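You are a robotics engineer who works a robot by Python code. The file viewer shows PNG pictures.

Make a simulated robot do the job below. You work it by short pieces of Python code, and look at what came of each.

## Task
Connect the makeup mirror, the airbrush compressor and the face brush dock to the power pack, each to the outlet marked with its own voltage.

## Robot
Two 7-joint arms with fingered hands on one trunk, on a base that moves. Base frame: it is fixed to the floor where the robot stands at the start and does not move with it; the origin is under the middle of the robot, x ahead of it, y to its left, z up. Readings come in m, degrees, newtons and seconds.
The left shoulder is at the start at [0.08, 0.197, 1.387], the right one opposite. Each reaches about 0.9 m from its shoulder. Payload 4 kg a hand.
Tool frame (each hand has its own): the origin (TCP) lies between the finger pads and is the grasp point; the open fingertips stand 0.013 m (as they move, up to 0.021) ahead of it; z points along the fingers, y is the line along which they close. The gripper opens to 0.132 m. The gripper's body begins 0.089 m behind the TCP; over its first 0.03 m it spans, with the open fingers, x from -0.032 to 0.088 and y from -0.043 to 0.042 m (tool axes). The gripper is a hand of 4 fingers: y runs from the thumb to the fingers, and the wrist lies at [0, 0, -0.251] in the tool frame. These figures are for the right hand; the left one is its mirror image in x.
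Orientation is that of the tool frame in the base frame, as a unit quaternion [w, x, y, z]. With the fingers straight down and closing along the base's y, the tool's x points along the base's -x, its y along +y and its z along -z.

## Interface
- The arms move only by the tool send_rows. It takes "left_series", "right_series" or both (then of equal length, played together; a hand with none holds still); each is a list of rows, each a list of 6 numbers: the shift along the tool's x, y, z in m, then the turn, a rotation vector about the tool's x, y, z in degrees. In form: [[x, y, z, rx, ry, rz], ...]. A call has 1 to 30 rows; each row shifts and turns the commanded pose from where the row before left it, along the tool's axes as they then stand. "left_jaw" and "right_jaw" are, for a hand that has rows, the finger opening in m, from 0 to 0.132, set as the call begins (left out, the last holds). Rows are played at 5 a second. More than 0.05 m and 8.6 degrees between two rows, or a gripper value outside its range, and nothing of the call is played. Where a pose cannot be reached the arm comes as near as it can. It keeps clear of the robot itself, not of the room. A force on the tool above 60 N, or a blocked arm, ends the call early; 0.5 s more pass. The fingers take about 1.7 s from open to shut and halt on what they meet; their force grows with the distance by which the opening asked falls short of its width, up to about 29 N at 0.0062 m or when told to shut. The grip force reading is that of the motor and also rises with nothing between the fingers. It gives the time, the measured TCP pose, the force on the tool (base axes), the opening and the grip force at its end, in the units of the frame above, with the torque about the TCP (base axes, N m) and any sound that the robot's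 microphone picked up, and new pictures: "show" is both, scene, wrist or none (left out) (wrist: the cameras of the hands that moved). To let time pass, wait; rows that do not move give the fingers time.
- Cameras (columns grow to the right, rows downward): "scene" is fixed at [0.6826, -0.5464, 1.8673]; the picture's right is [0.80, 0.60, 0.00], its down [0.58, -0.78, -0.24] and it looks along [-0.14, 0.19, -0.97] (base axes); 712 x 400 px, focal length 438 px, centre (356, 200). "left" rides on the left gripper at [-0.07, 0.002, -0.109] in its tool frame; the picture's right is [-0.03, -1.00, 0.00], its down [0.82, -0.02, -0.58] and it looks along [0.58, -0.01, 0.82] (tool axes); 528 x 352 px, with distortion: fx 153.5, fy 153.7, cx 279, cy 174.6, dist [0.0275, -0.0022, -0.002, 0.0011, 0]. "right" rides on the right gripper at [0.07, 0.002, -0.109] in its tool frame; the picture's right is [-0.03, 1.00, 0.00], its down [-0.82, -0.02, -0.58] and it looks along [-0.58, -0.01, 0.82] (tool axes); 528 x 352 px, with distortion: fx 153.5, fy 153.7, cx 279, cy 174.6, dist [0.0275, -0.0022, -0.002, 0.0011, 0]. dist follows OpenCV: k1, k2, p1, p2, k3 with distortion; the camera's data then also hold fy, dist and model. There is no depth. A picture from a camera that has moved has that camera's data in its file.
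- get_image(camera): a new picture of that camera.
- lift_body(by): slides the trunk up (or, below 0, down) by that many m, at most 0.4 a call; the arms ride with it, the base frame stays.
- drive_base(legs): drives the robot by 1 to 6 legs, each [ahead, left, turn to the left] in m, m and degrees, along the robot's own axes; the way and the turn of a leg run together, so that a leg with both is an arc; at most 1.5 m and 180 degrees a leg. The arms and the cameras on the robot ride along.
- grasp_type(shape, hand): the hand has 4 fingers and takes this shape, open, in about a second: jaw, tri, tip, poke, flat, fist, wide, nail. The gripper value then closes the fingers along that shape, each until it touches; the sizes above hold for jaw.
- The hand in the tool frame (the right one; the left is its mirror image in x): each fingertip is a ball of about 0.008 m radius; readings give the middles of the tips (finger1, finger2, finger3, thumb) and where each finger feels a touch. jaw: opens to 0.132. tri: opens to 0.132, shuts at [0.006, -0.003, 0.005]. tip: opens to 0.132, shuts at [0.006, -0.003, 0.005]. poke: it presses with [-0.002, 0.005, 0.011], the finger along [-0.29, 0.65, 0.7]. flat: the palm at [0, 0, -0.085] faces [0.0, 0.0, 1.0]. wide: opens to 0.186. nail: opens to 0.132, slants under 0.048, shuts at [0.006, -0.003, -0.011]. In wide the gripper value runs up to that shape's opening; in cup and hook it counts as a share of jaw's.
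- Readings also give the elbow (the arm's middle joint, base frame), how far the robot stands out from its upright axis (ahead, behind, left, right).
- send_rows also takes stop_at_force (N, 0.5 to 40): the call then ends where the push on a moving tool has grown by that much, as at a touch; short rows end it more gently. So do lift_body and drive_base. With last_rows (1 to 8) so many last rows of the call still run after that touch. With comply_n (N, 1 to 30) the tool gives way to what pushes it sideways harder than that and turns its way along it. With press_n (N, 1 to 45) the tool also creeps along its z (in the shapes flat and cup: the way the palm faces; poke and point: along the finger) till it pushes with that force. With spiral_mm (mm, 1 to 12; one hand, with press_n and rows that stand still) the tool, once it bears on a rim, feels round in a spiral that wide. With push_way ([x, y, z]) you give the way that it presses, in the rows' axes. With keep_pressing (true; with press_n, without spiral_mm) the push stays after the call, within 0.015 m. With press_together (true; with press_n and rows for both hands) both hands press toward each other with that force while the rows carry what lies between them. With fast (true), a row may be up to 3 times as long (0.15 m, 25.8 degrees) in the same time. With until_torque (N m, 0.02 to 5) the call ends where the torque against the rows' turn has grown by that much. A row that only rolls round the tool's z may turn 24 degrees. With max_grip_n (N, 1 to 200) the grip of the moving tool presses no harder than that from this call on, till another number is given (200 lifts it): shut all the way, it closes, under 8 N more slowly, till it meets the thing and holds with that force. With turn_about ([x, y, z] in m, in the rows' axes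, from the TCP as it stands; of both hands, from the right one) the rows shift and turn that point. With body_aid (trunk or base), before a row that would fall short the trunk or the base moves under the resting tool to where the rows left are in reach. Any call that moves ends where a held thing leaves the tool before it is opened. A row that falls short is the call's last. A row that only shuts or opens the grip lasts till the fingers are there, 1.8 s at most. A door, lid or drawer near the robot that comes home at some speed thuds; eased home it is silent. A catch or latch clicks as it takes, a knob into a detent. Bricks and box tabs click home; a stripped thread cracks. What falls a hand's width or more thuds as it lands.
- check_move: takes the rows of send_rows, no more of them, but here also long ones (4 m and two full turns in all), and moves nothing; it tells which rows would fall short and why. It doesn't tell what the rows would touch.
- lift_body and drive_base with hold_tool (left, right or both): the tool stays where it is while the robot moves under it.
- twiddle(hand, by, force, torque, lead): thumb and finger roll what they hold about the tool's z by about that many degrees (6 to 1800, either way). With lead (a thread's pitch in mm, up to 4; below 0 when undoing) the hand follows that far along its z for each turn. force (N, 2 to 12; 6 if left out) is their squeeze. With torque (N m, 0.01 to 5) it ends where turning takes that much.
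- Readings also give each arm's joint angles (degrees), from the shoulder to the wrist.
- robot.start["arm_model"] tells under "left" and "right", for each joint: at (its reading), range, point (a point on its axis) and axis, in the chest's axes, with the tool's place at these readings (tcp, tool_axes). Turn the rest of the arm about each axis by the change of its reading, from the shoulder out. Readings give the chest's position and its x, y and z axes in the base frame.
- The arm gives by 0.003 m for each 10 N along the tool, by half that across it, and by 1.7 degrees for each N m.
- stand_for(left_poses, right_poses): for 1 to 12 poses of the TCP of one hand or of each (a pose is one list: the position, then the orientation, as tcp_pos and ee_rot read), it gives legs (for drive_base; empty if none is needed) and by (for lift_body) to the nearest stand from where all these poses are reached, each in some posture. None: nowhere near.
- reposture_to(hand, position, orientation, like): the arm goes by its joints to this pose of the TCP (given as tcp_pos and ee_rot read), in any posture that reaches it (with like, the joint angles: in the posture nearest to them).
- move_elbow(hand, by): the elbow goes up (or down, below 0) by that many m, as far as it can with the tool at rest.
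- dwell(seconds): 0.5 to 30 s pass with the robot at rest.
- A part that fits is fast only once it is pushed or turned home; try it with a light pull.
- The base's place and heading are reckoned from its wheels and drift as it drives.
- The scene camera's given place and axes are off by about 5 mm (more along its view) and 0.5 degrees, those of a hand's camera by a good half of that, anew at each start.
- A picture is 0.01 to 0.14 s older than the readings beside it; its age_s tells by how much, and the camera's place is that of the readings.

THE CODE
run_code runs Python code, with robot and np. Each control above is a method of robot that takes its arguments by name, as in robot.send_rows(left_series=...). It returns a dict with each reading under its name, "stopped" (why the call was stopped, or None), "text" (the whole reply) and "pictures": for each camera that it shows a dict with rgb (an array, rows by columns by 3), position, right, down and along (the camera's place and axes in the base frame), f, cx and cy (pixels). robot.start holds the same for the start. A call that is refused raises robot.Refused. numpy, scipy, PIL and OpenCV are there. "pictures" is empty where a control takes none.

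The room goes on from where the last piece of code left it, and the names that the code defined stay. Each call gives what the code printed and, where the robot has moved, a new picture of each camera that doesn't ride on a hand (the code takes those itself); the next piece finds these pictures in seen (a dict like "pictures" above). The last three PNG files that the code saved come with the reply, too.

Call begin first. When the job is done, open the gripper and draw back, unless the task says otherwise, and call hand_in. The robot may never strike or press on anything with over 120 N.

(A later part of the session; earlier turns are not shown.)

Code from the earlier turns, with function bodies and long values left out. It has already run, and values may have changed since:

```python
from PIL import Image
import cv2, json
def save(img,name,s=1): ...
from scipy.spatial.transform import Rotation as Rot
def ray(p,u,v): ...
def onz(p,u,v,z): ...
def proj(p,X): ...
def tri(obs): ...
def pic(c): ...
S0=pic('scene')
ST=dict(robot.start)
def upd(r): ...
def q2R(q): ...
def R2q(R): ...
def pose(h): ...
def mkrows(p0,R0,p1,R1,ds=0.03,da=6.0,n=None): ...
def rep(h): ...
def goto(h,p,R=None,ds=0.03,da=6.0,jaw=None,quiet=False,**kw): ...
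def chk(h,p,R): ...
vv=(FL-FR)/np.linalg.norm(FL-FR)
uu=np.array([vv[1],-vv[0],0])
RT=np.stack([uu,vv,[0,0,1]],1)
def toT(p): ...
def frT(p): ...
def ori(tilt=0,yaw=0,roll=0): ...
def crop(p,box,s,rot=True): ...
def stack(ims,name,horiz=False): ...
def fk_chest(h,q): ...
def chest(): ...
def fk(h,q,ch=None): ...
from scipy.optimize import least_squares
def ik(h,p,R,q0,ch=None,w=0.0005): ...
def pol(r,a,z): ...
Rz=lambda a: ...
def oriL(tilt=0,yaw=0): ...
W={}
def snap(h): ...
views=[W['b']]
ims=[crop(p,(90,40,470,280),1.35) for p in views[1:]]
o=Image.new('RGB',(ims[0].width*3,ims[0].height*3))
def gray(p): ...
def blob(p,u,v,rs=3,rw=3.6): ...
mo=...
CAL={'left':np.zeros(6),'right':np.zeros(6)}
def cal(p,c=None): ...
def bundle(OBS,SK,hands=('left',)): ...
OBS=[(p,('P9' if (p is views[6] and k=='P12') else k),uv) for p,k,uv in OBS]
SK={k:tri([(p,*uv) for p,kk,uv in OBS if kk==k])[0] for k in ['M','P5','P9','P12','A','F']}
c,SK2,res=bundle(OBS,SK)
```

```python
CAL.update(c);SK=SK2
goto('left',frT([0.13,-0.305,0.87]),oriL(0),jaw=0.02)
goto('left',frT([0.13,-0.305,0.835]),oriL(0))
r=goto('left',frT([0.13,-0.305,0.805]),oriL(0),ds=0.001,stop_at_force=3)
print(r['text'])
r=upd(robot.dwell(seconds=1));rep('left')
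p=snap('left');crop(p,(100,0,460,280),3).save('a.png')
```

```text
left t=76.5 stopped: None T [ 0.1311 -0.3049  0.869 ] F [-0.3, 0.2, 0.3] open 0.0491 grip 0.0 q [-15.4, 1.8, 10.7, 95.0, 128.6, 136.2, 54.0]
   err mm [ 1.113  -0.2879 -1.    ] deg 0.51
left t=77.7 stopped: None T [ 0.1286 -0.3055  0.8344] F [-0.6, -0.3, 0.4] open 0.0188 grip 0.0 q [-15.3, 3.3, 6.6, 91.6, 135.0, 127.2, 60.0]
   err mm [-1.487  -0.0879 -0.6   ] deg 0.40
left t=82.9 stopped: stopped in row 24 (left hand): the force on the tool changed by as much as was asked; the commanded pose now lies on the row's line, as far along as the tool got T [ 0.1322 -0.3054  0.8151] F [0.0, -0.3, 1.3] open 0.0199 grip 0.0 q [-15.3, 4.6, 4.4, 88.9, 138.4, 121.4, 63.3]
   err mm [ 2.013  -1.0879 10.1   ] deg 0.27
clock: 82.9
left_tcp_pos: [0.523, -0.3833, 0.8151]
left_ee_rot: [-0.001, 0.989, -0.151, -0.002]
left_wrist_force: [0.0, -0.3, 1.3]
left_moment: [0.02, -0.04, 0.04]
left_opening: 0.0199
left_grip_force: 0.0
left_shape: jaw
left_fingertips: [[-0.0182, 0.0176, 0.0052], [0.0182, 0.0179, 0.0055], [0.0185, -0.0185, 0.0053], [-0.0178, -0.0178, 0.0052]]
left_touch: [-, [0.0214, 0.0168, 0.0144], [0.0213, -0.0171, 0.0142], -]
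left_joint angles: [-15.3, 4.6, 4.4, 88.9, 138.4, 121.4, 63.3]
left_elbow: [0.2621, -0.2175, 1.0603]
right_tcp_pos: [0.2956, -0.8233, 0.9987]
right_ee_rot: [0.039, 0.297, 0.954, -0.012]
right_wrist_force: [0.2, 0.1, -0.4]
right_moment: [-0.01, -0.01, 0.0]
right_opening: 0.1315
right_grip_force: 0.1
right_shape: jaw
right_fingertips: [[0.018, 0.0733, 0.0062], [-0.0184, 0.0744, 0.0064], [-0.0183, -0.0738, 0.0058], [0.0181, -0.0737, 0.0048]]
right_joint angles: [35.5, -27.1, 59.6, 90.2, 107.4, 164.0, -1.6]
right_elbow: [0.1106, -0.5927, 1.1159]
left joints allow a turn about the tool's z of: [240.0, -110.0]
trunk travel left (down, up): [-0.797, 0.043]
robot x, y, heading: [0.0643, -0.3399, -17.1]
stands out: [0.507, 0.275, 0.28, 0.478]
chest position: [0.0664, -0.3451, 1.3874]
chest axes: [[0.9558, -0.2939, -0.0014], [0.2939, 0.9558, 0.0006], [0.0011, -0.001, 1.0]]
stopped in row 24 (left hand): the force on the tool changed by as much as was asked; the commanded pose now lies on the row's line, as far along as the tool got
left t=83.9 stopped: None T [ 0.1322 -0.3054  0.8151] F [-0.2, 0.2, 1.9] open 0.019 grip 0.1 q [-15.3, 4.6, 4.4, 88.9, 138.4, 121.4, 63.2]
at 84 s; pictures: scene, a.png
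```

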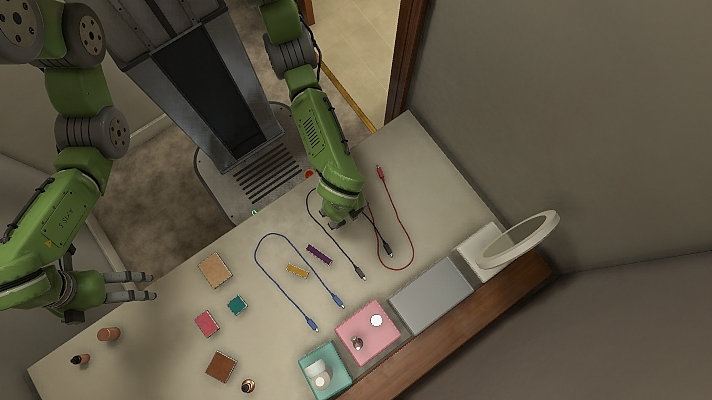

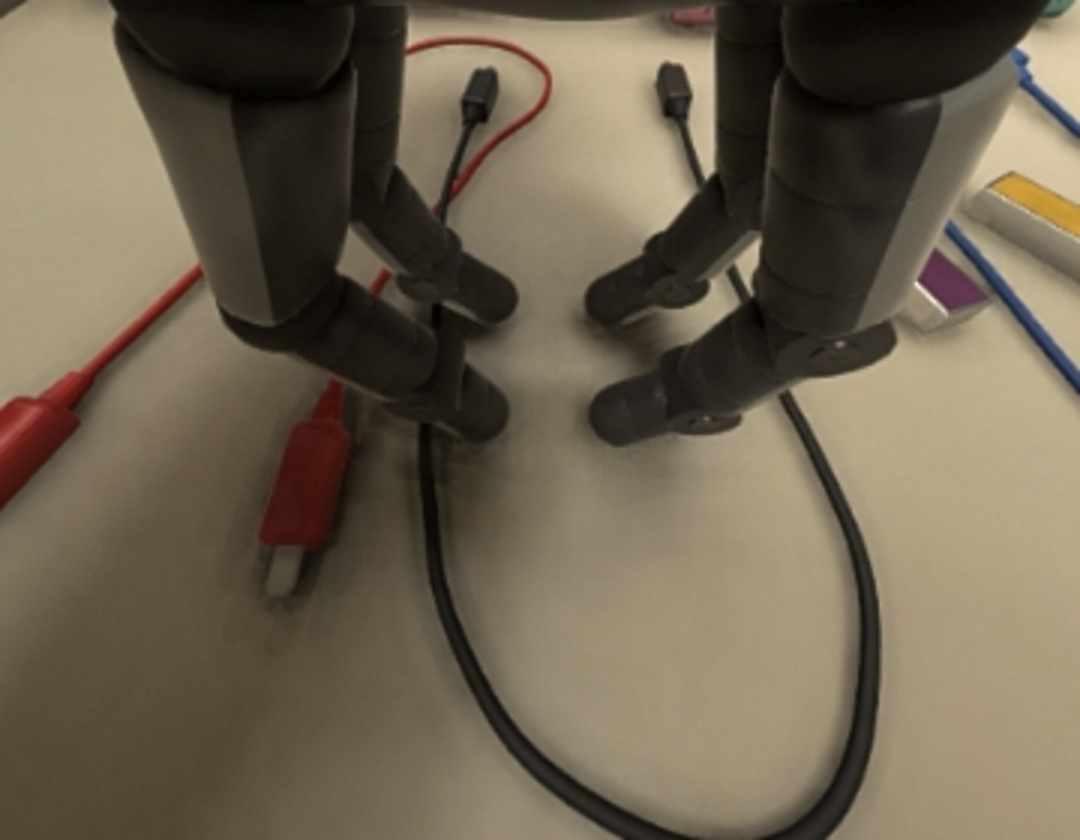

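```python
ZT=0.801
Pr=p
goto('left',frT([0.13,-0.305,0.87]),oriL(0),jaw=0.13)
goto('left',frT([0.325,-0.33,0.86]),oriL(20),jaw=0.08);Pa=snap('left')
goto('left',frT([0.26,-0.36,0.87]),oriL(10,-45),jaw=0.13)
goto('left',frT([0.26,-0.385,0.84]),oriL(20,-80));Pb=snap('left')
def plane(p,o,a,b,wa,wb,res=0.0001):
    # picture of a plane: centre o, a -> right, b -> up
    A,B=np.meshgrid(np.arange(-wa/2,wa/2,res),np.arange(wb/2,-wb/2,-res))
    X=o+A[...,None]*a+B[...,None]*b
    uv=proj(cal(p) if 'hand' in p else p,X.reshape(-1,3)).reshape(A.shape+(2,)).astype(np.float32)
    return cv2.remap(p['rgb'],uv[...,0],uv[...,1],cv2.INTER_CUBIC)
def grid(im,res=0.0001,step=0.01,gain=1):
    im=np.clip(im.astype(float)*gain,0,255).astype(np.uint8);h,w=im.shape[:2];s=int(round(step/res));o=im.copy()
    for x in range(w//2%s,w,s):cv2.line(o,(x,0),(x,h),(0,255,255) if x==w//2 else (255,255,255),1)
    for y in range(h//2%s,h,s):cv2.line(o,(0,y),(w,y),(0,255,255) if y==h//2 else (255,255,255),1)
    return Image.fromarray(cv2.addWeighted(im,0.7,o,0.3,0))
ez=np.array([0,0,1.])
def top(p,u,v,z,w=0.05,h=0.08,res=0.0001,gain=1.5): return grid(plane(p,frT([u,v,z]),-vv,uu,w,h,res),res,gain=gain)
stack([top(Pr,0.095,-0.245,ZT+0.006),top(Pa,0.262,-0.358,ZT+0.006),top(Pb,0.262,-0.358,ZT+0.006)],'a.png',True)
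crop(Pb,(100,0,460,280),4).save('b.png')
```

```text
left t=84.8 stopped: None T [ 0.1306 -0.3048  0.8673] F [0.6, 0.0, 0.1] open 0.0809 grip 0.1 q [-15.1, 1.6, 11.0, 94.7, 129.2, 136.1, 53.7]
   err mm [ 0.613   0.0121 -2.7   ] deg 0.50
left t=87.0 stopped: None T [ 0.3227 -0.3303  0.8588] F [-2.5, 1.1, 0.0] open 0.0798 grip 0.2 q [-15.1, 26.7, -0.2, 69.1, 147.7, 91.2, 78.0]
   err mm [-2.3253  0.4169 -1.2   ] deg 0.45
left t=89.1 stopped: None T [ 0.2623 -0.3605  0.8719] F [0.4, 0.0, -0.4] open 0.1299 grip 0.0 q [-15.1, 22.3, 5.7, 72.2, 148.6, 111.2, 24.1]
   err mm [ 2.0786 -1.1476  1.9   ] deg 0.48
left t=90.9 stopped: None T [ 0.2596 -0.3802  0.8465] F [-0.3, -0.3, 1.4] open 0.1299 grip 0.1 q [-11.9, 24.1, 3.2, 66.7, 164.0, 103.5, -5.6]
   err mm [1.0727 4.7028 6.5   ] deg 5.54
at 91 s; pictures: scene, a.png, b.png
```

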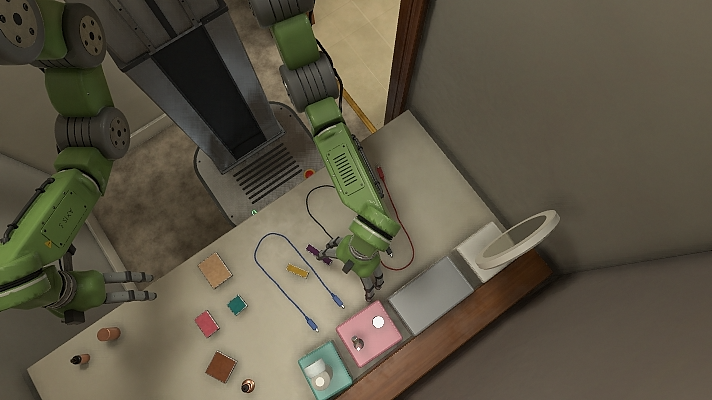

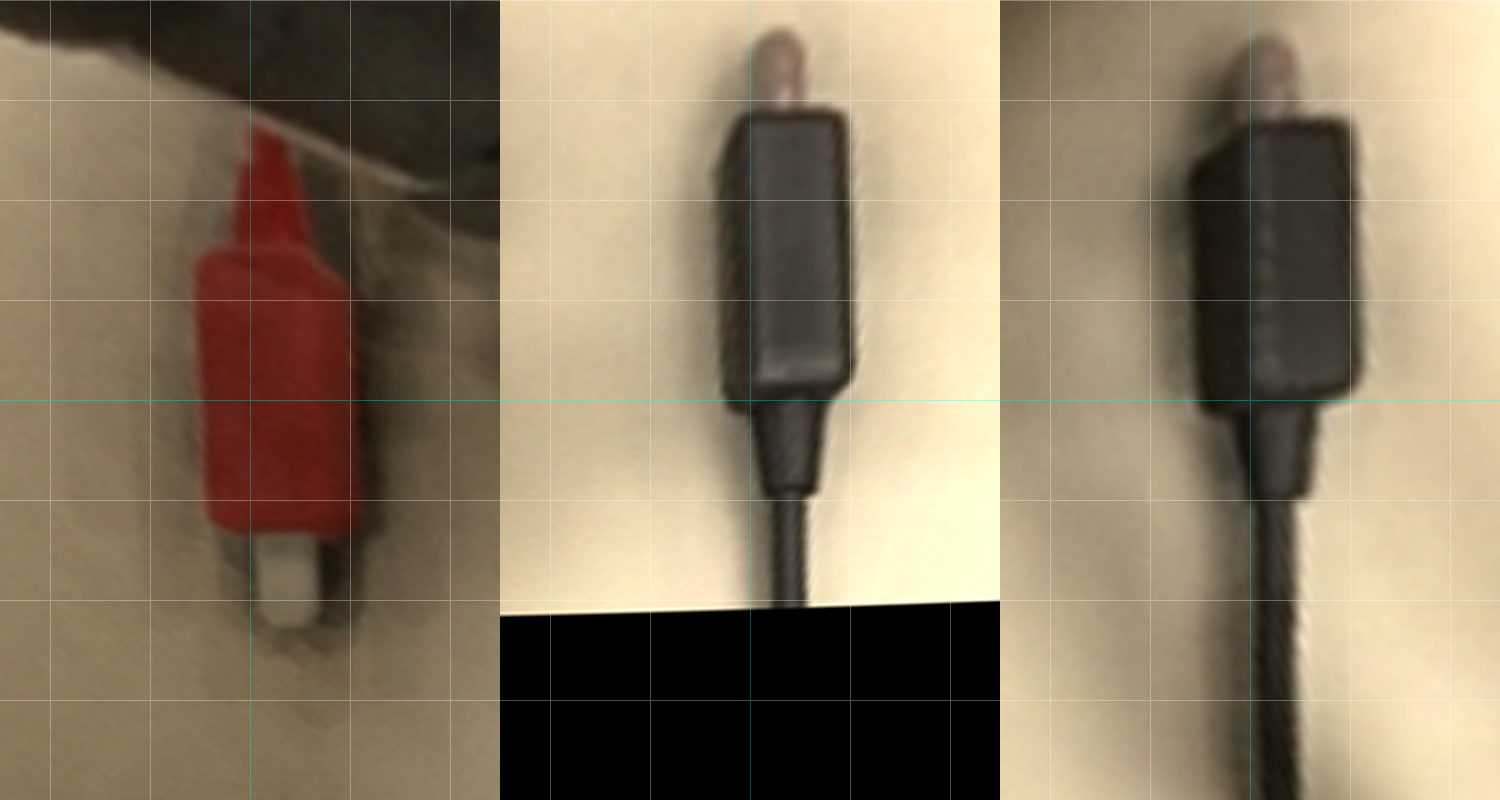

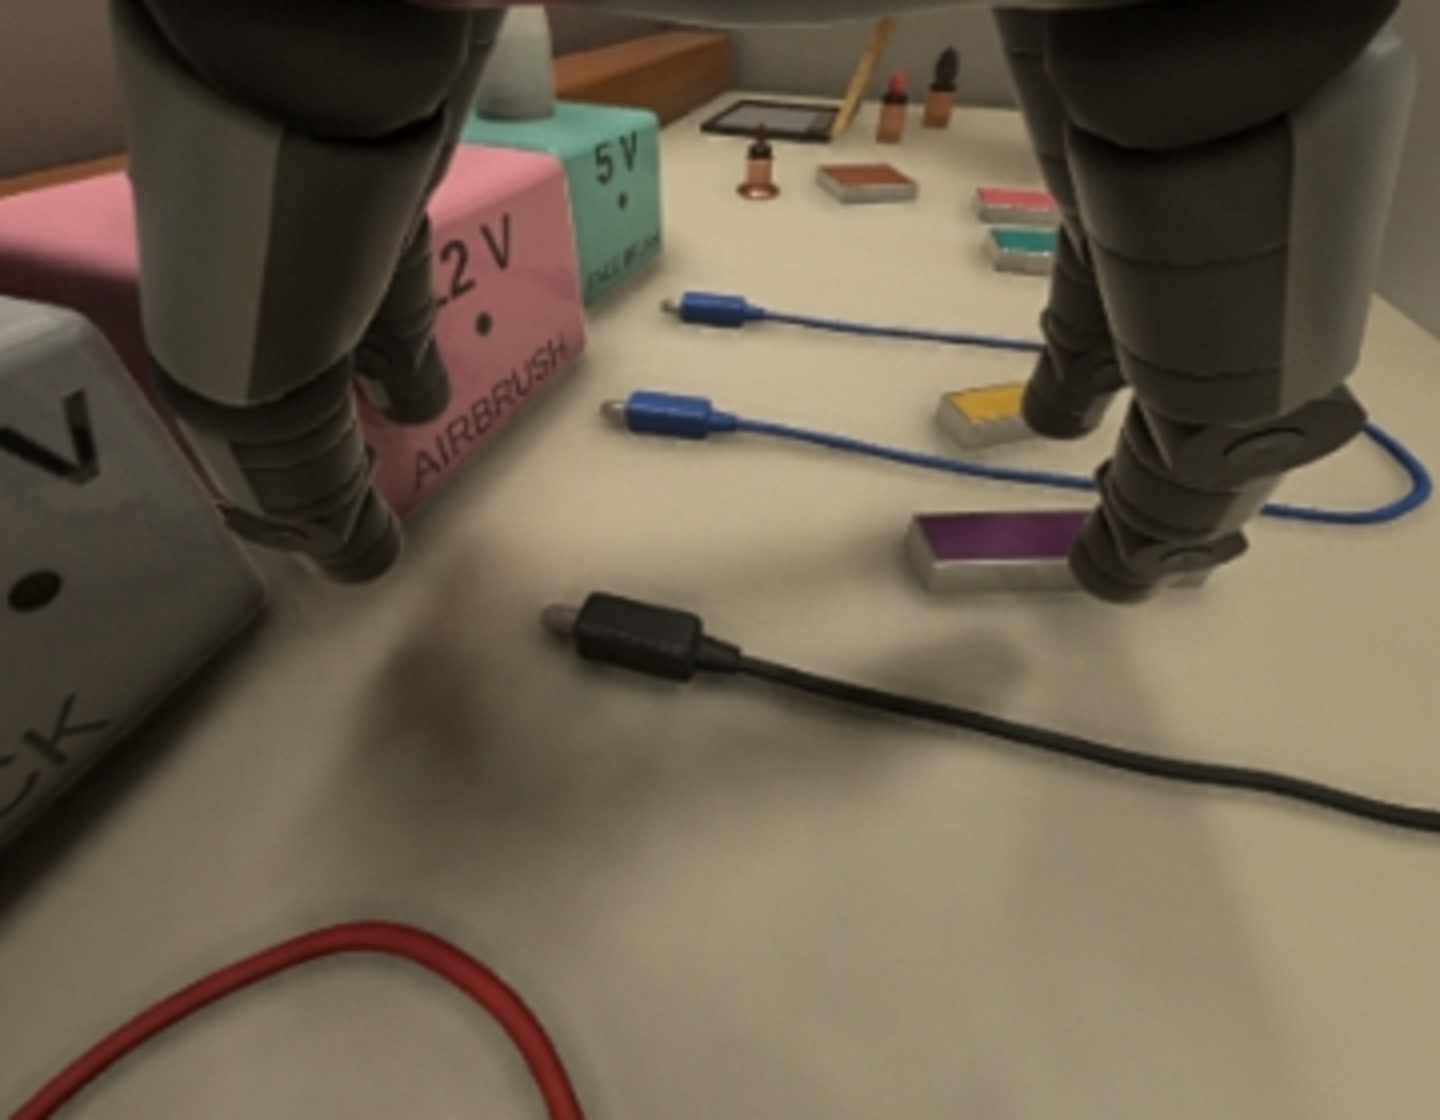

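```python
goto('left',frT([0.22,-0.36,0.90]),oriL(10,-50),jaw=0.06)
goto('left',frT([0.15,-0.30,0.92]),oriL(10,0))
S1=pic('scene')
box=(280,230,520,400)
stack([crop(S0,box,3.2,False),crop(S1,box,3.2,False)],'a.png',True)
a=cv2.GaussianBlur(S0['rgb'].astype(float),(0,0),0.7);b=cv2.GaussianBlur(S1['rgb'].astype(float),(0,0),0.7)
d=np.clip(128+2*(b-a*b[250:].mean()/a[250:].mean()),0,255).astype(np.uint8)
crop({'rgb':d},box,5,False).save('b.png')
```

```text
left t=92.7 stopped: None T [ 0.2193 -0.3621  0.9011] F [-0.1, -0.2, -0.2] open 0.0593 grip 0.0 q [-16.2, 13.0, 12.5, 82.8, 142.3, 124.1, 14.1]
   err mm [-1.2609 -1.8382  1.1   ] deg 0.22
left t=95.5 stopped: None T [ 0.15   -0.2981  0.9196] F [0.7, 0.1, 0.2] open 0.0594 grip 0.1 q [-15.4, -3.1, 17.1, 102.1, 126.2, 135.9, 53.0]
   err mm [ 0.5339  1.8374 -0.4   ] deg 0.29
at 96 s; pictures: scene, a.png, b.png
```

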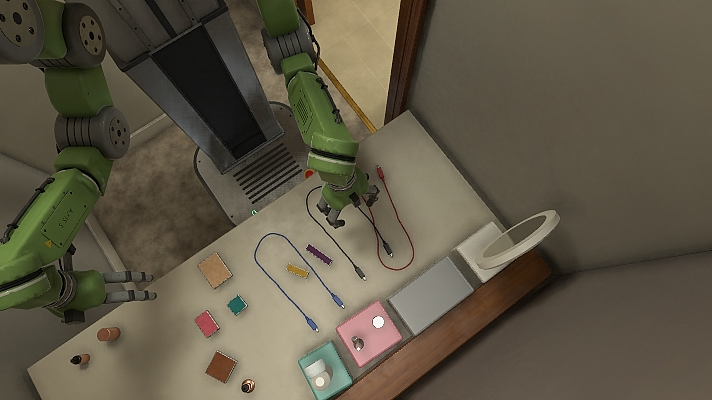

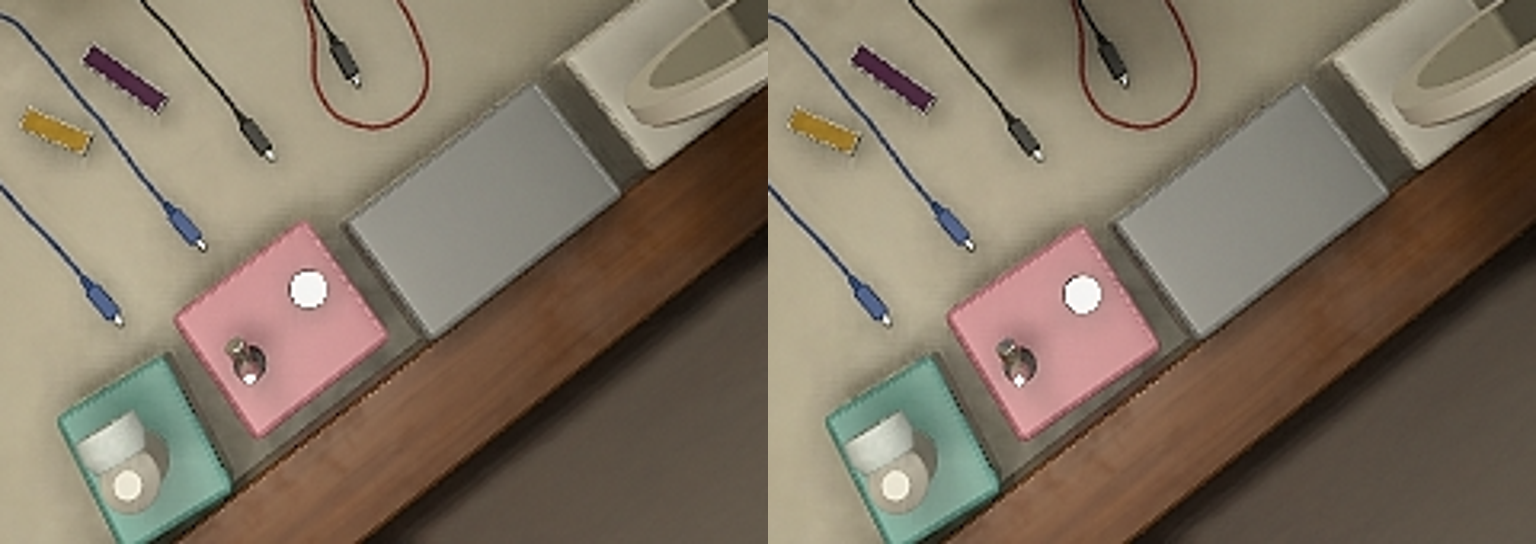

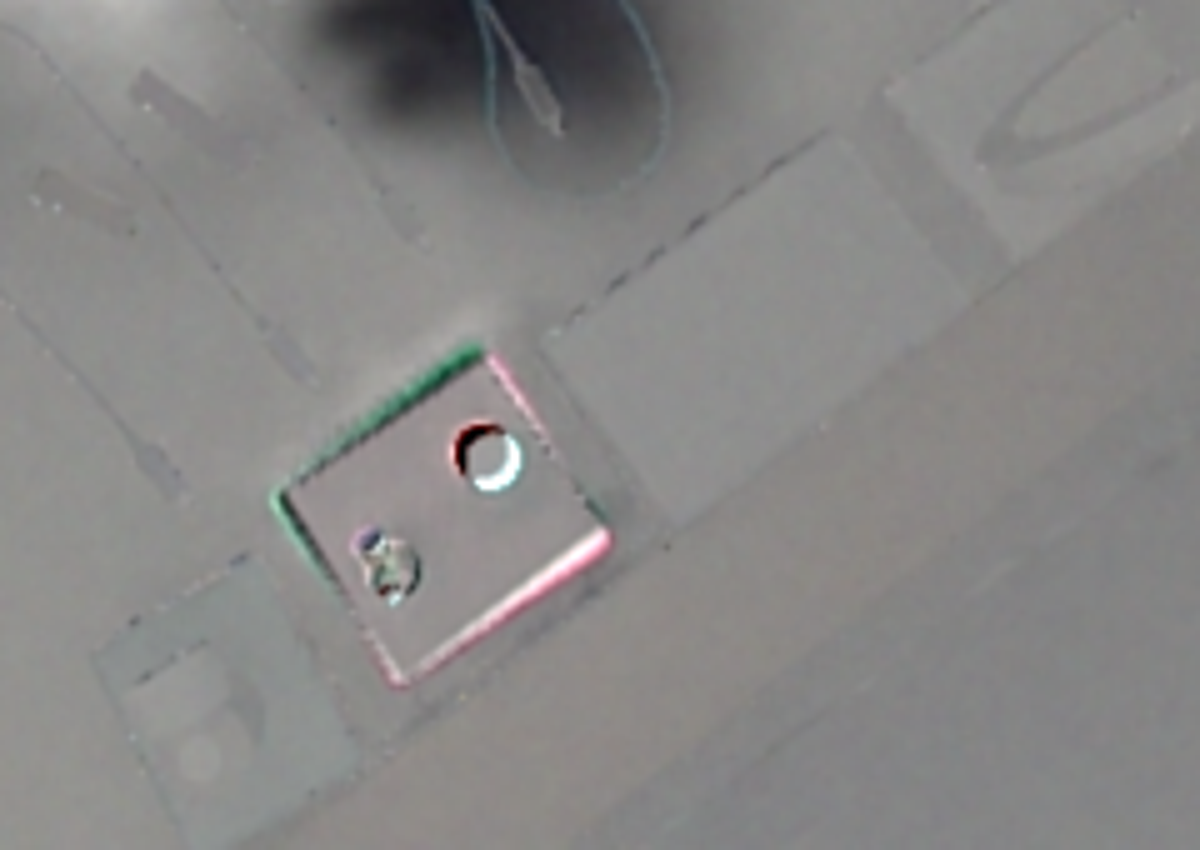

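```python
c0,C0=chest()
targets={'A':(0.31,-0.424,0.852,0),'P12':(0.325,-0.319,0.852,0),'P5':(0.325,-0.209,0.852,0),'M':(0.325,-0.098,0.852,0),'F':(0.325,-0.54,0.852,8),'red1':(0.11,-0.24,0.815,120),'red2':(0.11,-0.15,0.815,-120),'blueHi':(0.1,-0.47,1.05,0)}
for du,dv,dz in [(0.06,-0.08,0),(0.06,-0.08,-0.05),(0.08,-0.10,-0.03)]:
    ch=(c0+du*uu+dv*vv+dz*ez,C0);print(du,dv,dz)
    for k,(u,v,z,y) in targets.items():
        q,e,a,pts=ik('left',frT([u,v,z]),oriL(0,y),[-15,10,10,90,130,130,50+y],ch);print('  ',k,q.round(0),'%.4f %.2f'%(e,a),toT(pts[2]).round(2),toT(pts[3]).round(2))
```

```text
0.06 -0.08 0
   A [-17.  29.   1.  65. 140. 117.  67.] 0.0000 0.00 [-0.09 -0.3   1.24] [ 0.02 -0.34  1.11]
   P12 [ -5.  28.   1.  67. 140. 118.  55.] 0.0000 0.00 [-0.09 -0.29  1.24] [ 0.02 -0.29  1.11]
   P5 [  8.  29.   2.  65. 140. 117.  42.] 0.0000 0.00 [-0.09 -0.27  1.24] [ 0.02 -0.25  1.11]
   M [ 20.  36.  -1.  57. 143. 112.  34.] 0.0000 0.00 [-0.08 -0.25  1.25] [ 0.04 -0.2   1.13]
   F [-28.  48.  -6.  43. 148. 101.  94.] 0.0000 0.00 [-0.06 -0.34  1.27] [ 0.06 -0.4   1.17]
   red1 [  8. -13.   7. 106. 137. 124. 159.] 0.0000 0.00 [-0.21 -0.28  1.22] [-0.19 -0.28  1.05]
   red2 [ 24.  -9.   8. 101. 137. 124. -98.] 0.0000 0.00 [-0.2  -0.29  1.22] [-0.17 -0.28  1.05]
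   blueHi [-35. -41.  95.  64. 105. 164.  50.] 0.0001 0.03 [-0.26 -0.22  1.26] [-0.13 -0.31  1.19]
0.06 -0.08 -0.05
   A [-17.  28.   5.  71. 132. 131.  59.] 0.0000 0.00 [-0.1  -0.3   1.19] [ 0.02 -0.34  1.07]
   P12 [ -5.  26.   6.  72. 132. 132.  46.] 0.0000 0.00 [-0.1  -0.29  1.18] [ 0.02 -0.3   1.06]
   P5 [  8.  27.   7.  71. 132. 131.  34.] 0.0000 0.00 [-0.1  -0.27  1.19] [ 0.02 -0.25  1.06]
   M [ 20.  34.   4.  63. 136. 125.  26.] 0.0000 0.00 [-0.09 -0.25  1.2 ] [ 0.04 -0.2   1.08]
   F [-28.  44.  -2.  53. 141. 117.  87.] 0.0000 0.00 [-0.07 -0.33  1.21] [ 0.05 -0.4   1.11]
   red1 [  8. -16.  15. 110. 127. 139. 149.] 0.0000 0.00 [-0.22 -0.29  1.17] [-0.19 -0.28  1.01]
   red2 [  24.  -13.   17.  104.  127.  138. -107.] 0.0000 0.00 [-0.21 -0.29  1.17] [-0.16 -0.28  1.01]
   blueHi [-35. -44.  95.  74. 105. 164.  50.] 0.0174 6.93 [-0.27 -0.21  1.22] [-0.14 -0.3   1.14]
0.08 -0.1 -0.03
   A [-15.  22.   6.  75. 133. 130.  58.] 0.0000 0.00 [-0.09 -0.32  1.2 ] [ 0.01 -0.35  1.07]
   P12 [ -3.  22.   6.  75. 133. 130.  45.] 0.0000 0.00 [-0.09 -0.3   1.2 ] [ 0.02 -0.31  1.07]
   P5 [ 10.  23.   6.  73. 134. 128.  33.] 0.0000 0.00 [-0.09 -0.29  1.2 ] [ 0.02 -0.27  1.07]
   M [ 23.  31.   4.  64. 138. 122.  25.] 0.0000 0.00 [-0.07 -0.27  1.21] [ 0.04 -0.22  1.09]
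   F [-27.  37.  -0.  60. 139. 119.  85.] 0.0000 0.00 [-0.06 -0.34  1.22] [ 0.05 -0.4   1.11]
   red1 [ 12. -17.  11. 111. 131. 132. 149.] 0.0000 0.00 [-0.2  -0.31  1.2 ] [-0.19 -0.31  1.02]
   red2 [  29.  -13.   13.  105.  131.  132. -108.] 0.0000 0.00 [-0.19 -0.32  1.19] [-0.15 -0.3   1.02]
   blueHi [-35. -52.  95.  80. 105. 164.  50.] 0.0114 4.75 [-0.26 -0.22  1.25] [-0.15 -0.3   1.15]
at 96 s; pictures: none, as the robot has not moved
```

```python
goto('right',frT([0.03,-0.66,1.0]),ori(5,20))
goto('left',frT([0.10,-0.27,0.93]),oriL(5,0))
r=upd(robot.drive_base(legs=[[0.07,-0.09,0]]));print(r['stopped'],ST['robot x, y, heading'],toT(ST['robot x, y, heading'][:2]+[0]),ST['stands out'])
rep('left');rep('right')
views=[];
for (u,v,z,t,y) in [(0.27,-0.26,0.86,10,0),(0.26,-0.16,0.86,10,10),(0.28,-0.10,0.86,10,0),(0.27,-0.33,0.86,10,0),(0.27,-0.42,0.86,10,0),(0.27,-0.50,0.86,10,-10),(0.27,-0.54,0.86,10,5),(0.2,-0.40,0.88,15,20),(0.2,-0.2,0.88,15,-15)]:
    goto('left',frT([u,v,z]),oriL(t,y),jaw=0.10,quiet=True);views.append(snap('left'));print(toT(pose('left')[0]),ST['left_wrist_force'],ST['stopped'])
def mark(p,pts,box,s):
    im=np.array(crop(p,box,s,False));
    for u,v in proj(cal(p),pts): cv2.circle(im,(int(round((u+.5-box[0])*s)),int(round((v+.5-box[1])*s))),int(3*s),(0,255,0),1)
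    return Image.fromarray(im).rotate(180)
ims=[mark(p,np.array(list(SK.values())),(90,40,470,280),1.35) for p in views]
def montage(ims,name,n=3):
    o=Image.new('RGB',(ims[0].width*n,ims[0].height*((len(ims)+n-1)//n)))
    for i,m in enumerate(ims):o.paste(m,(i%n*m.width,i//n*m.height))
    o.save(name)
montage(ims,'m.png')
```

```text
right t=97.9 stopped: stopped in row 7 (right hand): the arm was blocked (arm near the robot's body); the commanded pose is now the measured one T [ 0.0335 -0.6871  1.001 ] F [0.2, -0.4, -0.4] open 0.1315 grip 0.1 q [20.1, -43.2, 65.1, 99.4, 112.8, 159.3, -10.7]
   err mm [ -4.7686 -26.8901   1.    ] deg 7.74
left t=98.9 stopped: None T [ 0.1003 -0.27    0.9306] F [0.4, -0.2, -0.1] open 0.0594 grip 0.1 q [-11.6, -11.5, 23.0, 107.0, 117.5, 149.6, 39.2]
   err mm [ 0.2416 -0.0713  0.6   ] deg 0.13
stopped in leg 1: the robot was blocked (trunk on the other arm, right, 1.27 m up); the commanded pose is now the measured one [0.1033, -0.4505, -16.9] [-0.248  -0.4954  0.    ] [0.455, 0.275, 0.277, 0.373]
left t=101.5 stopped: stopped in leg 1: the robot was blocked (trunk on the other arm, right, 1.27 m up); the commanded pose is now the measured one T [ 0.1716 -0.361   0.9293] F [-0.1, -0.1, 0.5] open 0.0595 grip 0.2 q [-11.6, -11.5, 23.2, 106.8, 117.2, 150.0, 39.0]
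right t=101.5 stopped: stopped in leg 1: the robot was blocked (trunk on the other arm, right, 1.27 m up); the commanded pose is now the measured one T [ 0.1091 -0.7789  1.0018] F [0.1, 0.3, -0.3] open 0.1315 grip 0.0 q [20.3, -43.2, 65.9, 98.7, 112.5, 159.6, -11.1]
[ 0.2684 -0.2615  0.8576] [-0.4, 1.4, -0.4] None
[ 0.2624 -0.16    0.8619] [0.8, -0.3, -0.2] None
[ 0.2795 -0.0965  0.8597] [0.1, 0.0, -0.6] None
[ 0.2708 -0.3315  0.8608] [0.2, -0.6, 0.6] None
[ 0.2692 -0.4205  0.8607] [0.4, 0.5, 0.7] None
[ 0.2698 -0.5019  0.8574] [-0.1, -0.1, -0.3] None
[ 0.2683 -0.5392  0.8607] [0.7, 0.0, 0.7] None
[ 0.2019 -0.3977  0.8824] [0.3, 1.0, 0.7] None
[ 0.1988 -0.2003  0.8759] [0.0, 1.0, -0.3] None
at 117 s; hardest press of base, trunk or arm so far: 86 N; pictures: scene, m.png
```

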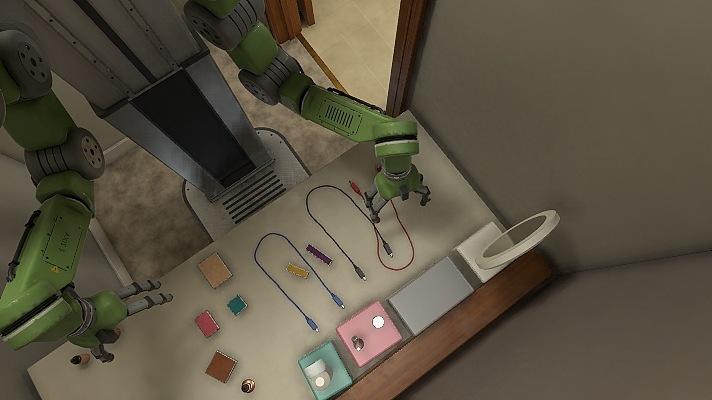

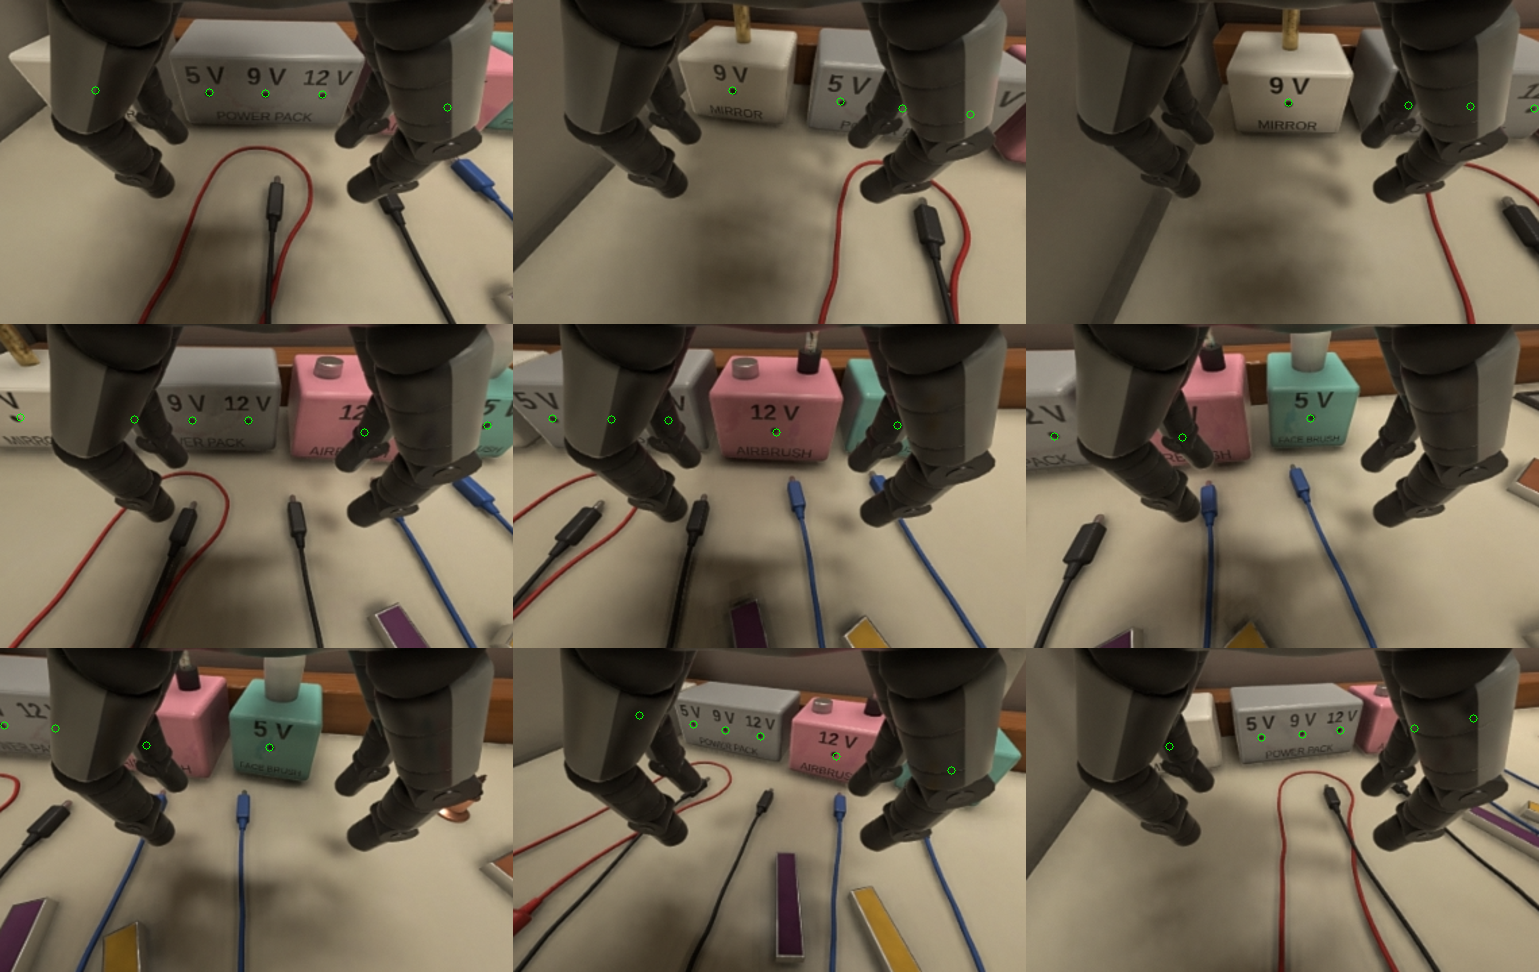

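```python
rep('right')
pR,RR=pose('right')
r=goto('right',frT([0.20,-0.80,1.01]),RR,ds=0.015)
print(r['text'][-600:])
_goto=goto
def goto(h,p,R=None,ok=False,**kw):
    r=_goto(h,p,R,**kw)
    if r['stopped'] and not ok: raise RuntimeError(r['stopped'])
    if not r['stopped'] and np.linalg.norm(pose(h)[0]-p)>0.008 and not ok: raise RuntimeError('fell short')
    return r
```

```text
right t=116.5 stopped: None T [ 0.1093 -0.7788  1.0018] F [0.8, -0.5, -1.2] open 0.1315 grip 0.1 q [20.2, -43.1, 65.8, 98.6, 112.5, 159.6, -11.1]
right t=118.4 stopped: None T [ 0.1983 -0.8021  1.0089] F [0.0, 0.6, -1.1] open 0.1315 grip 0.0 q [18.8, -27.6, 74.2, 71.4, 120.5, 150.3, -1.7]
   err mm [-2.2834 -1.468  -1.1   ] deg 0.16
8, 0.0733, 0.0062], [-0.0184, 0.0744, 0.0064], [-0.0183, -0.0738, 0.0058], [0.0181, -0.0737, 0.0048]]
right_joint angles: [18.8, -27.6, 74.2, 71.4, 120.5, 150.3, -1.7]
right_elbow: [0.1832, -0.7066, 1.1479]
right joints allow a turn about the tool's z of: [180.0, -180.0]
trunk travel left (down, up): [-0.797, 0.043]
robot x, y, heading: [0.1032, -0.4505, -16.9]
stands out: [0.492, 0.275, 0.375, 0.396]
chest position: [0.1098, -0.4537, 1.3865]
chest axes: [[0.957, -0.2902, -0.0019], [0.2902, 0.957, 0.0002], [0.0017, -0.0007, 1.0]]
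hardest press of base, trunk or arm so far: 86 N
stops so far: 2
at 118 s; hardest press of base, trunk or arm so far: 86 N; pictures: scene
```

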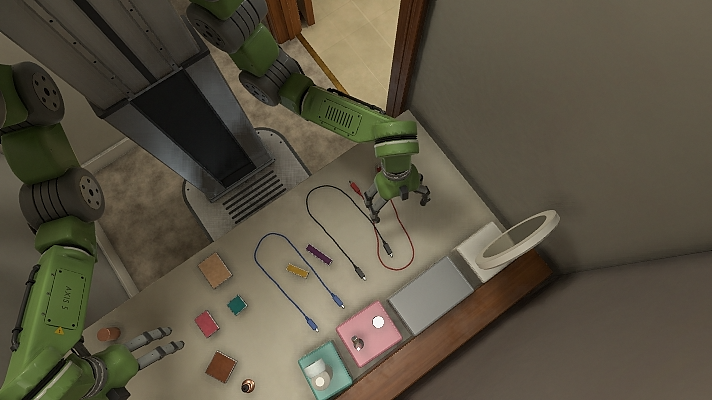

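```python
vis={0:['P5','P9','P12'],1:['M','P5'],2:['M'],3:['P9','P12'],4:['A','P5'],5:['F','P12'],6:['F'],7:['P5','P9','P12','A'],8:['P5','P9','P12']}
OBS1=[(p,k+'_',uv) for p,k,uv in OBS];SKall={k+'_':SK[k] for k in SK};SKall.update(SK)
OBS2=[]
for i,ks in vis.items():
    for k in ks:
        u,v=proj(cal(views[i]),SK[k])[0];OBS2.append((views[i],k,blob(views[i],u,v,2,4.2)))
c,S_,res=bundle(OBS1+OBS2,SKall)
for (p,k,uv),r_ in list(zip(OBS1+OBS2,res))[len(OBS1):]:print(k,toT(p['tcp']),r_)
CAL.update(c);SK={k:S_[k] for k in SK}
S1=pic('scene')
im=grid(plane(S1,frT([0.40,-0.32,ZT+0.075]),-vv,uu,0.6,0.2,0.0004),0.0004,0.02);im.save('a.png')
stack([top(views[3],0.265,-0.36,ZT+0.0055,res=0.000125),top(views[4],0.265,-0.36,ZT+0.0055,res=0.000125),top(views[0],0.265,-0.27,ZT+0.0055,res=0.000125),top(views[3],0.265,-0.27,ZT+0.0055,res=0.000125)],'b.png',True)
```

```text
left [2.3797 2.4496 1.2228] [ 0.2373 -0.2391 -0.2146] sd [0.8781 1.3878 0.9544] [0.1324 0.1256 0.0695]
rms px 0.39816327859276374
M_ [ 0.3601 -0.0988  0.8406] [2.6309 0.9201 2.0889]
P5_ [ 0.3575 -0.2095  0.8431] [0.888  0.7622 1.5627]
P9_ [ 0.3581 -0.2646  0.8428] [0.7652 0.7379 1.6017]
P12_ [ 0.3588 -0.3197  0.8431] [0.7167 0.7917 1.5643]
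A_ [ 0.3404 -0.4247  0.8442] [0.8224 0.8251 1.5866]
F_ [ 0.3539 -0.5403  0.8438] [1.9448 2.3735 2.2959]
M [ 0.3627 -0.0983  0.8381] [1.9094 0.8735 1.9895]
P5 [ 0.3578 -0.2096  0.8426] [0.7777 0.8    1.5317]
P9 [ 0.358  -0.2638  0.8427] [0.9824 0.8308 1.6501]
P12 [ 0.359  -0.3188  0.843 ] [0.7446 0.7869 1.5121]
A [ 0.3387 -0.4219  0.8474] [5.6799 1.8253 3.9944]
F [ 0.3558 -0.5413  0.8438] [1.9916 1.2161 2.1969]
P5 [ 0.2684 -0.2615  0.8576] [-0.9517  0.2821]
P9 [ 0.2684 -0.2615  0.8576] [-0.1186  0.2361]
P12 [ 0.2684 -0.2615  0.8576] [0.0714 0.5843]
M [ 0.2624 -0.16    0.8619] [ 0.0324 -0.139 ]
P5 [ 0.2624 -0.16    0.8619] [0.9612 0.1787]
M [ 0.2795 -0.0965  0.8597] [-0.0184  0.1284]
P9 [ 0.2708 -0.3315  0.8608] [0.2326 0.3119]
P12 [ 0.2708 -0.3315  0.8608] [0.0192 0.4828]
A [ 0.2692 -0.4205  0.8607] [ 0.6504 -0.1537]
P5 [ 0.2692 -0.4205  0.8607] [0.6351 0.2383]
F [ 0.2698 -0.5019  0.8574] [-0.031  -0.3392]
P12 [ 0.2698 -0.5019  0.8574] [ 0.0059 -0.7205]
F [ 0.2683 -0.5392  0.8607] [-0.0223  0.338 ]
P5 [ 0.2019 -0.3977  0.8824] [-0.5482 -0.4998]
P9 [ 0.2019 -0.3977  0.8824] [-0.0349 -0.3903]
P12 [ 0.2019 -0.3977  0.8824] [-0.1554 -0.2173]
A [ 0.2019 -0.3977  0.8824] [-0.8221  0.014 ]
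P5 [ 0.1988 -0.2003  0.8759] [-0.5724 -0.4079]
P9 [ 0.1988 -0.2003  0.8759] [-0.13   -0.4161]
P12 [ 0.1988 -0.2003  0.8759] [-0.1159 -0.1595]
at 118 s; hardest press of base, trunk or arm so far: 86 N; pictures: a.png, b.png
```

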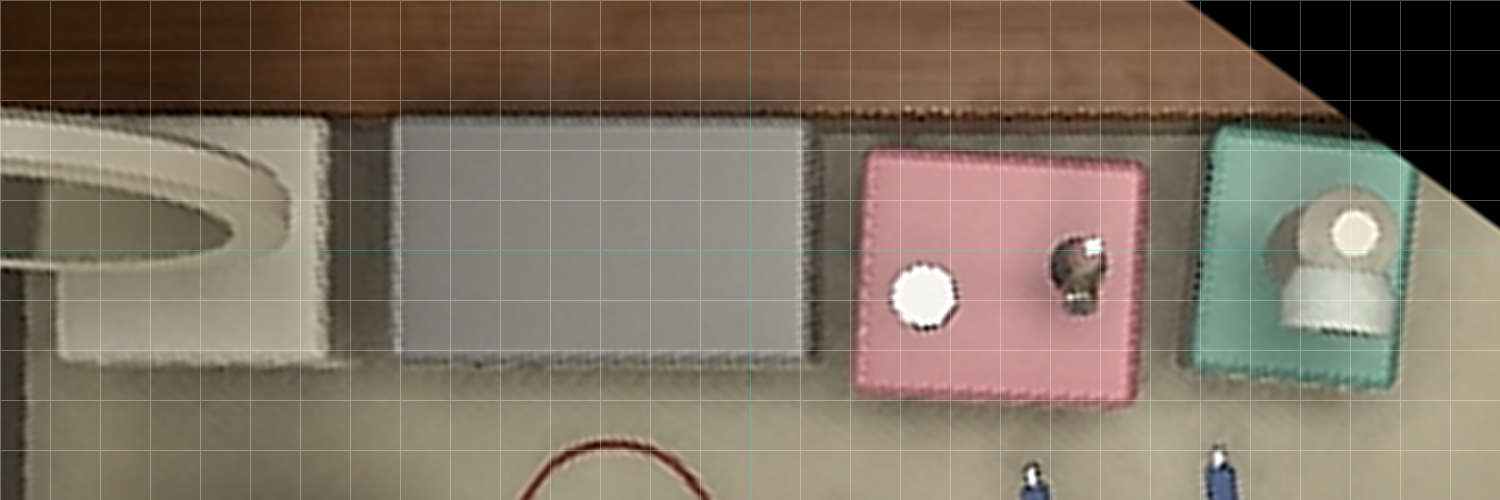

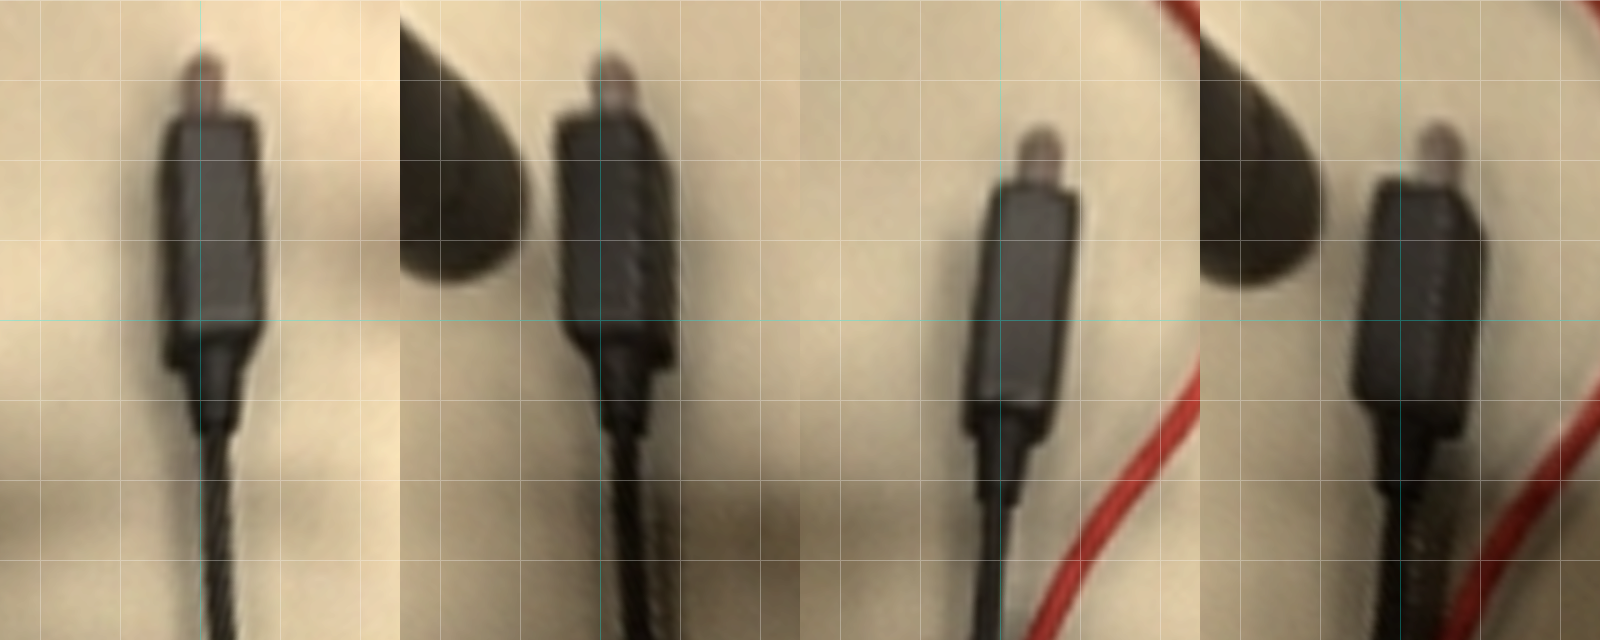

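```python
def dirT(yaw): return np.array([np.cos(np.radians(yaw)),np.sin(np.radians(yaw)),0])
def settle(h,p,R,n=3,tol=0.0005,**kw):
    for i in range(n):
        p1,R1=pose(h)
        if np.linalg.norm(p1-p)<tol and np.degrees(np.linalg.norm(Rot.from_matrix(R1.T@R).as_rotvec()))<0.3: break
        goto(h,p,R,quiet=True,**kw)
    rep(h);p1,R1=pose(h);print('   err',RT.T@(p1-p)*1000,np.degrees(RT.T@Rot.from_matrix(R1@R.T).as_rotvec()))
def above(tip,yaw,s=0.017,z=0.835,jaw=0.028):
    c=np.array([tip[0],tip[1],0])-dirT(yaw)*(0.010+s+0.018)
    R=oriL(-0.5,yaw)
    goto('left',frT([c[0],c[1],max(z+0.03,pose('left')[0][2])]),R,jaw=jaw,quiet=True)
    goto('left',frT([c[0],c[1],z]),R,quiet=True);settle('left',frT([c[0],c[1],z]),R)
    return c,R
c_,R_=above((0.2975,-0.3607),1.8)
p=snap('left')
def handtop(p,z,w=0.06,h=0.10,res=0.000125,gain=1.6):
    # level view in the hand's own heading, centred between the front fingertips
    f=p['R'][:,0].copy();f[2]=0;f/=np.linalg.norm(f);o=p['tcp']+0.018*f;o[2]=z
    return grid(plane(p,o,np.cross(f,ez),f,w,h,res),res,gain=gain)
stack([handtop(p,ZT+0.0055),crop(p,(200,100,360,240),5.7)],'a.png',True)
```

```text
left t=123.4 stopped: None T [ 0.2516 -0.3616  0.836 ] F [-1.2, -0.1, 0.7] open 0.0281 grip 0.1 q [-8.8, 10.3, 8.1, 81.1, 136.7, 124.6, 56.5]
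   err [-0.9373  0.4677  1.    ] [-0.0991  0.1779  0.0156]
at 123 s; hardest press of base, trunk or arm so far: 86 N; pictures: scene, a.png
```

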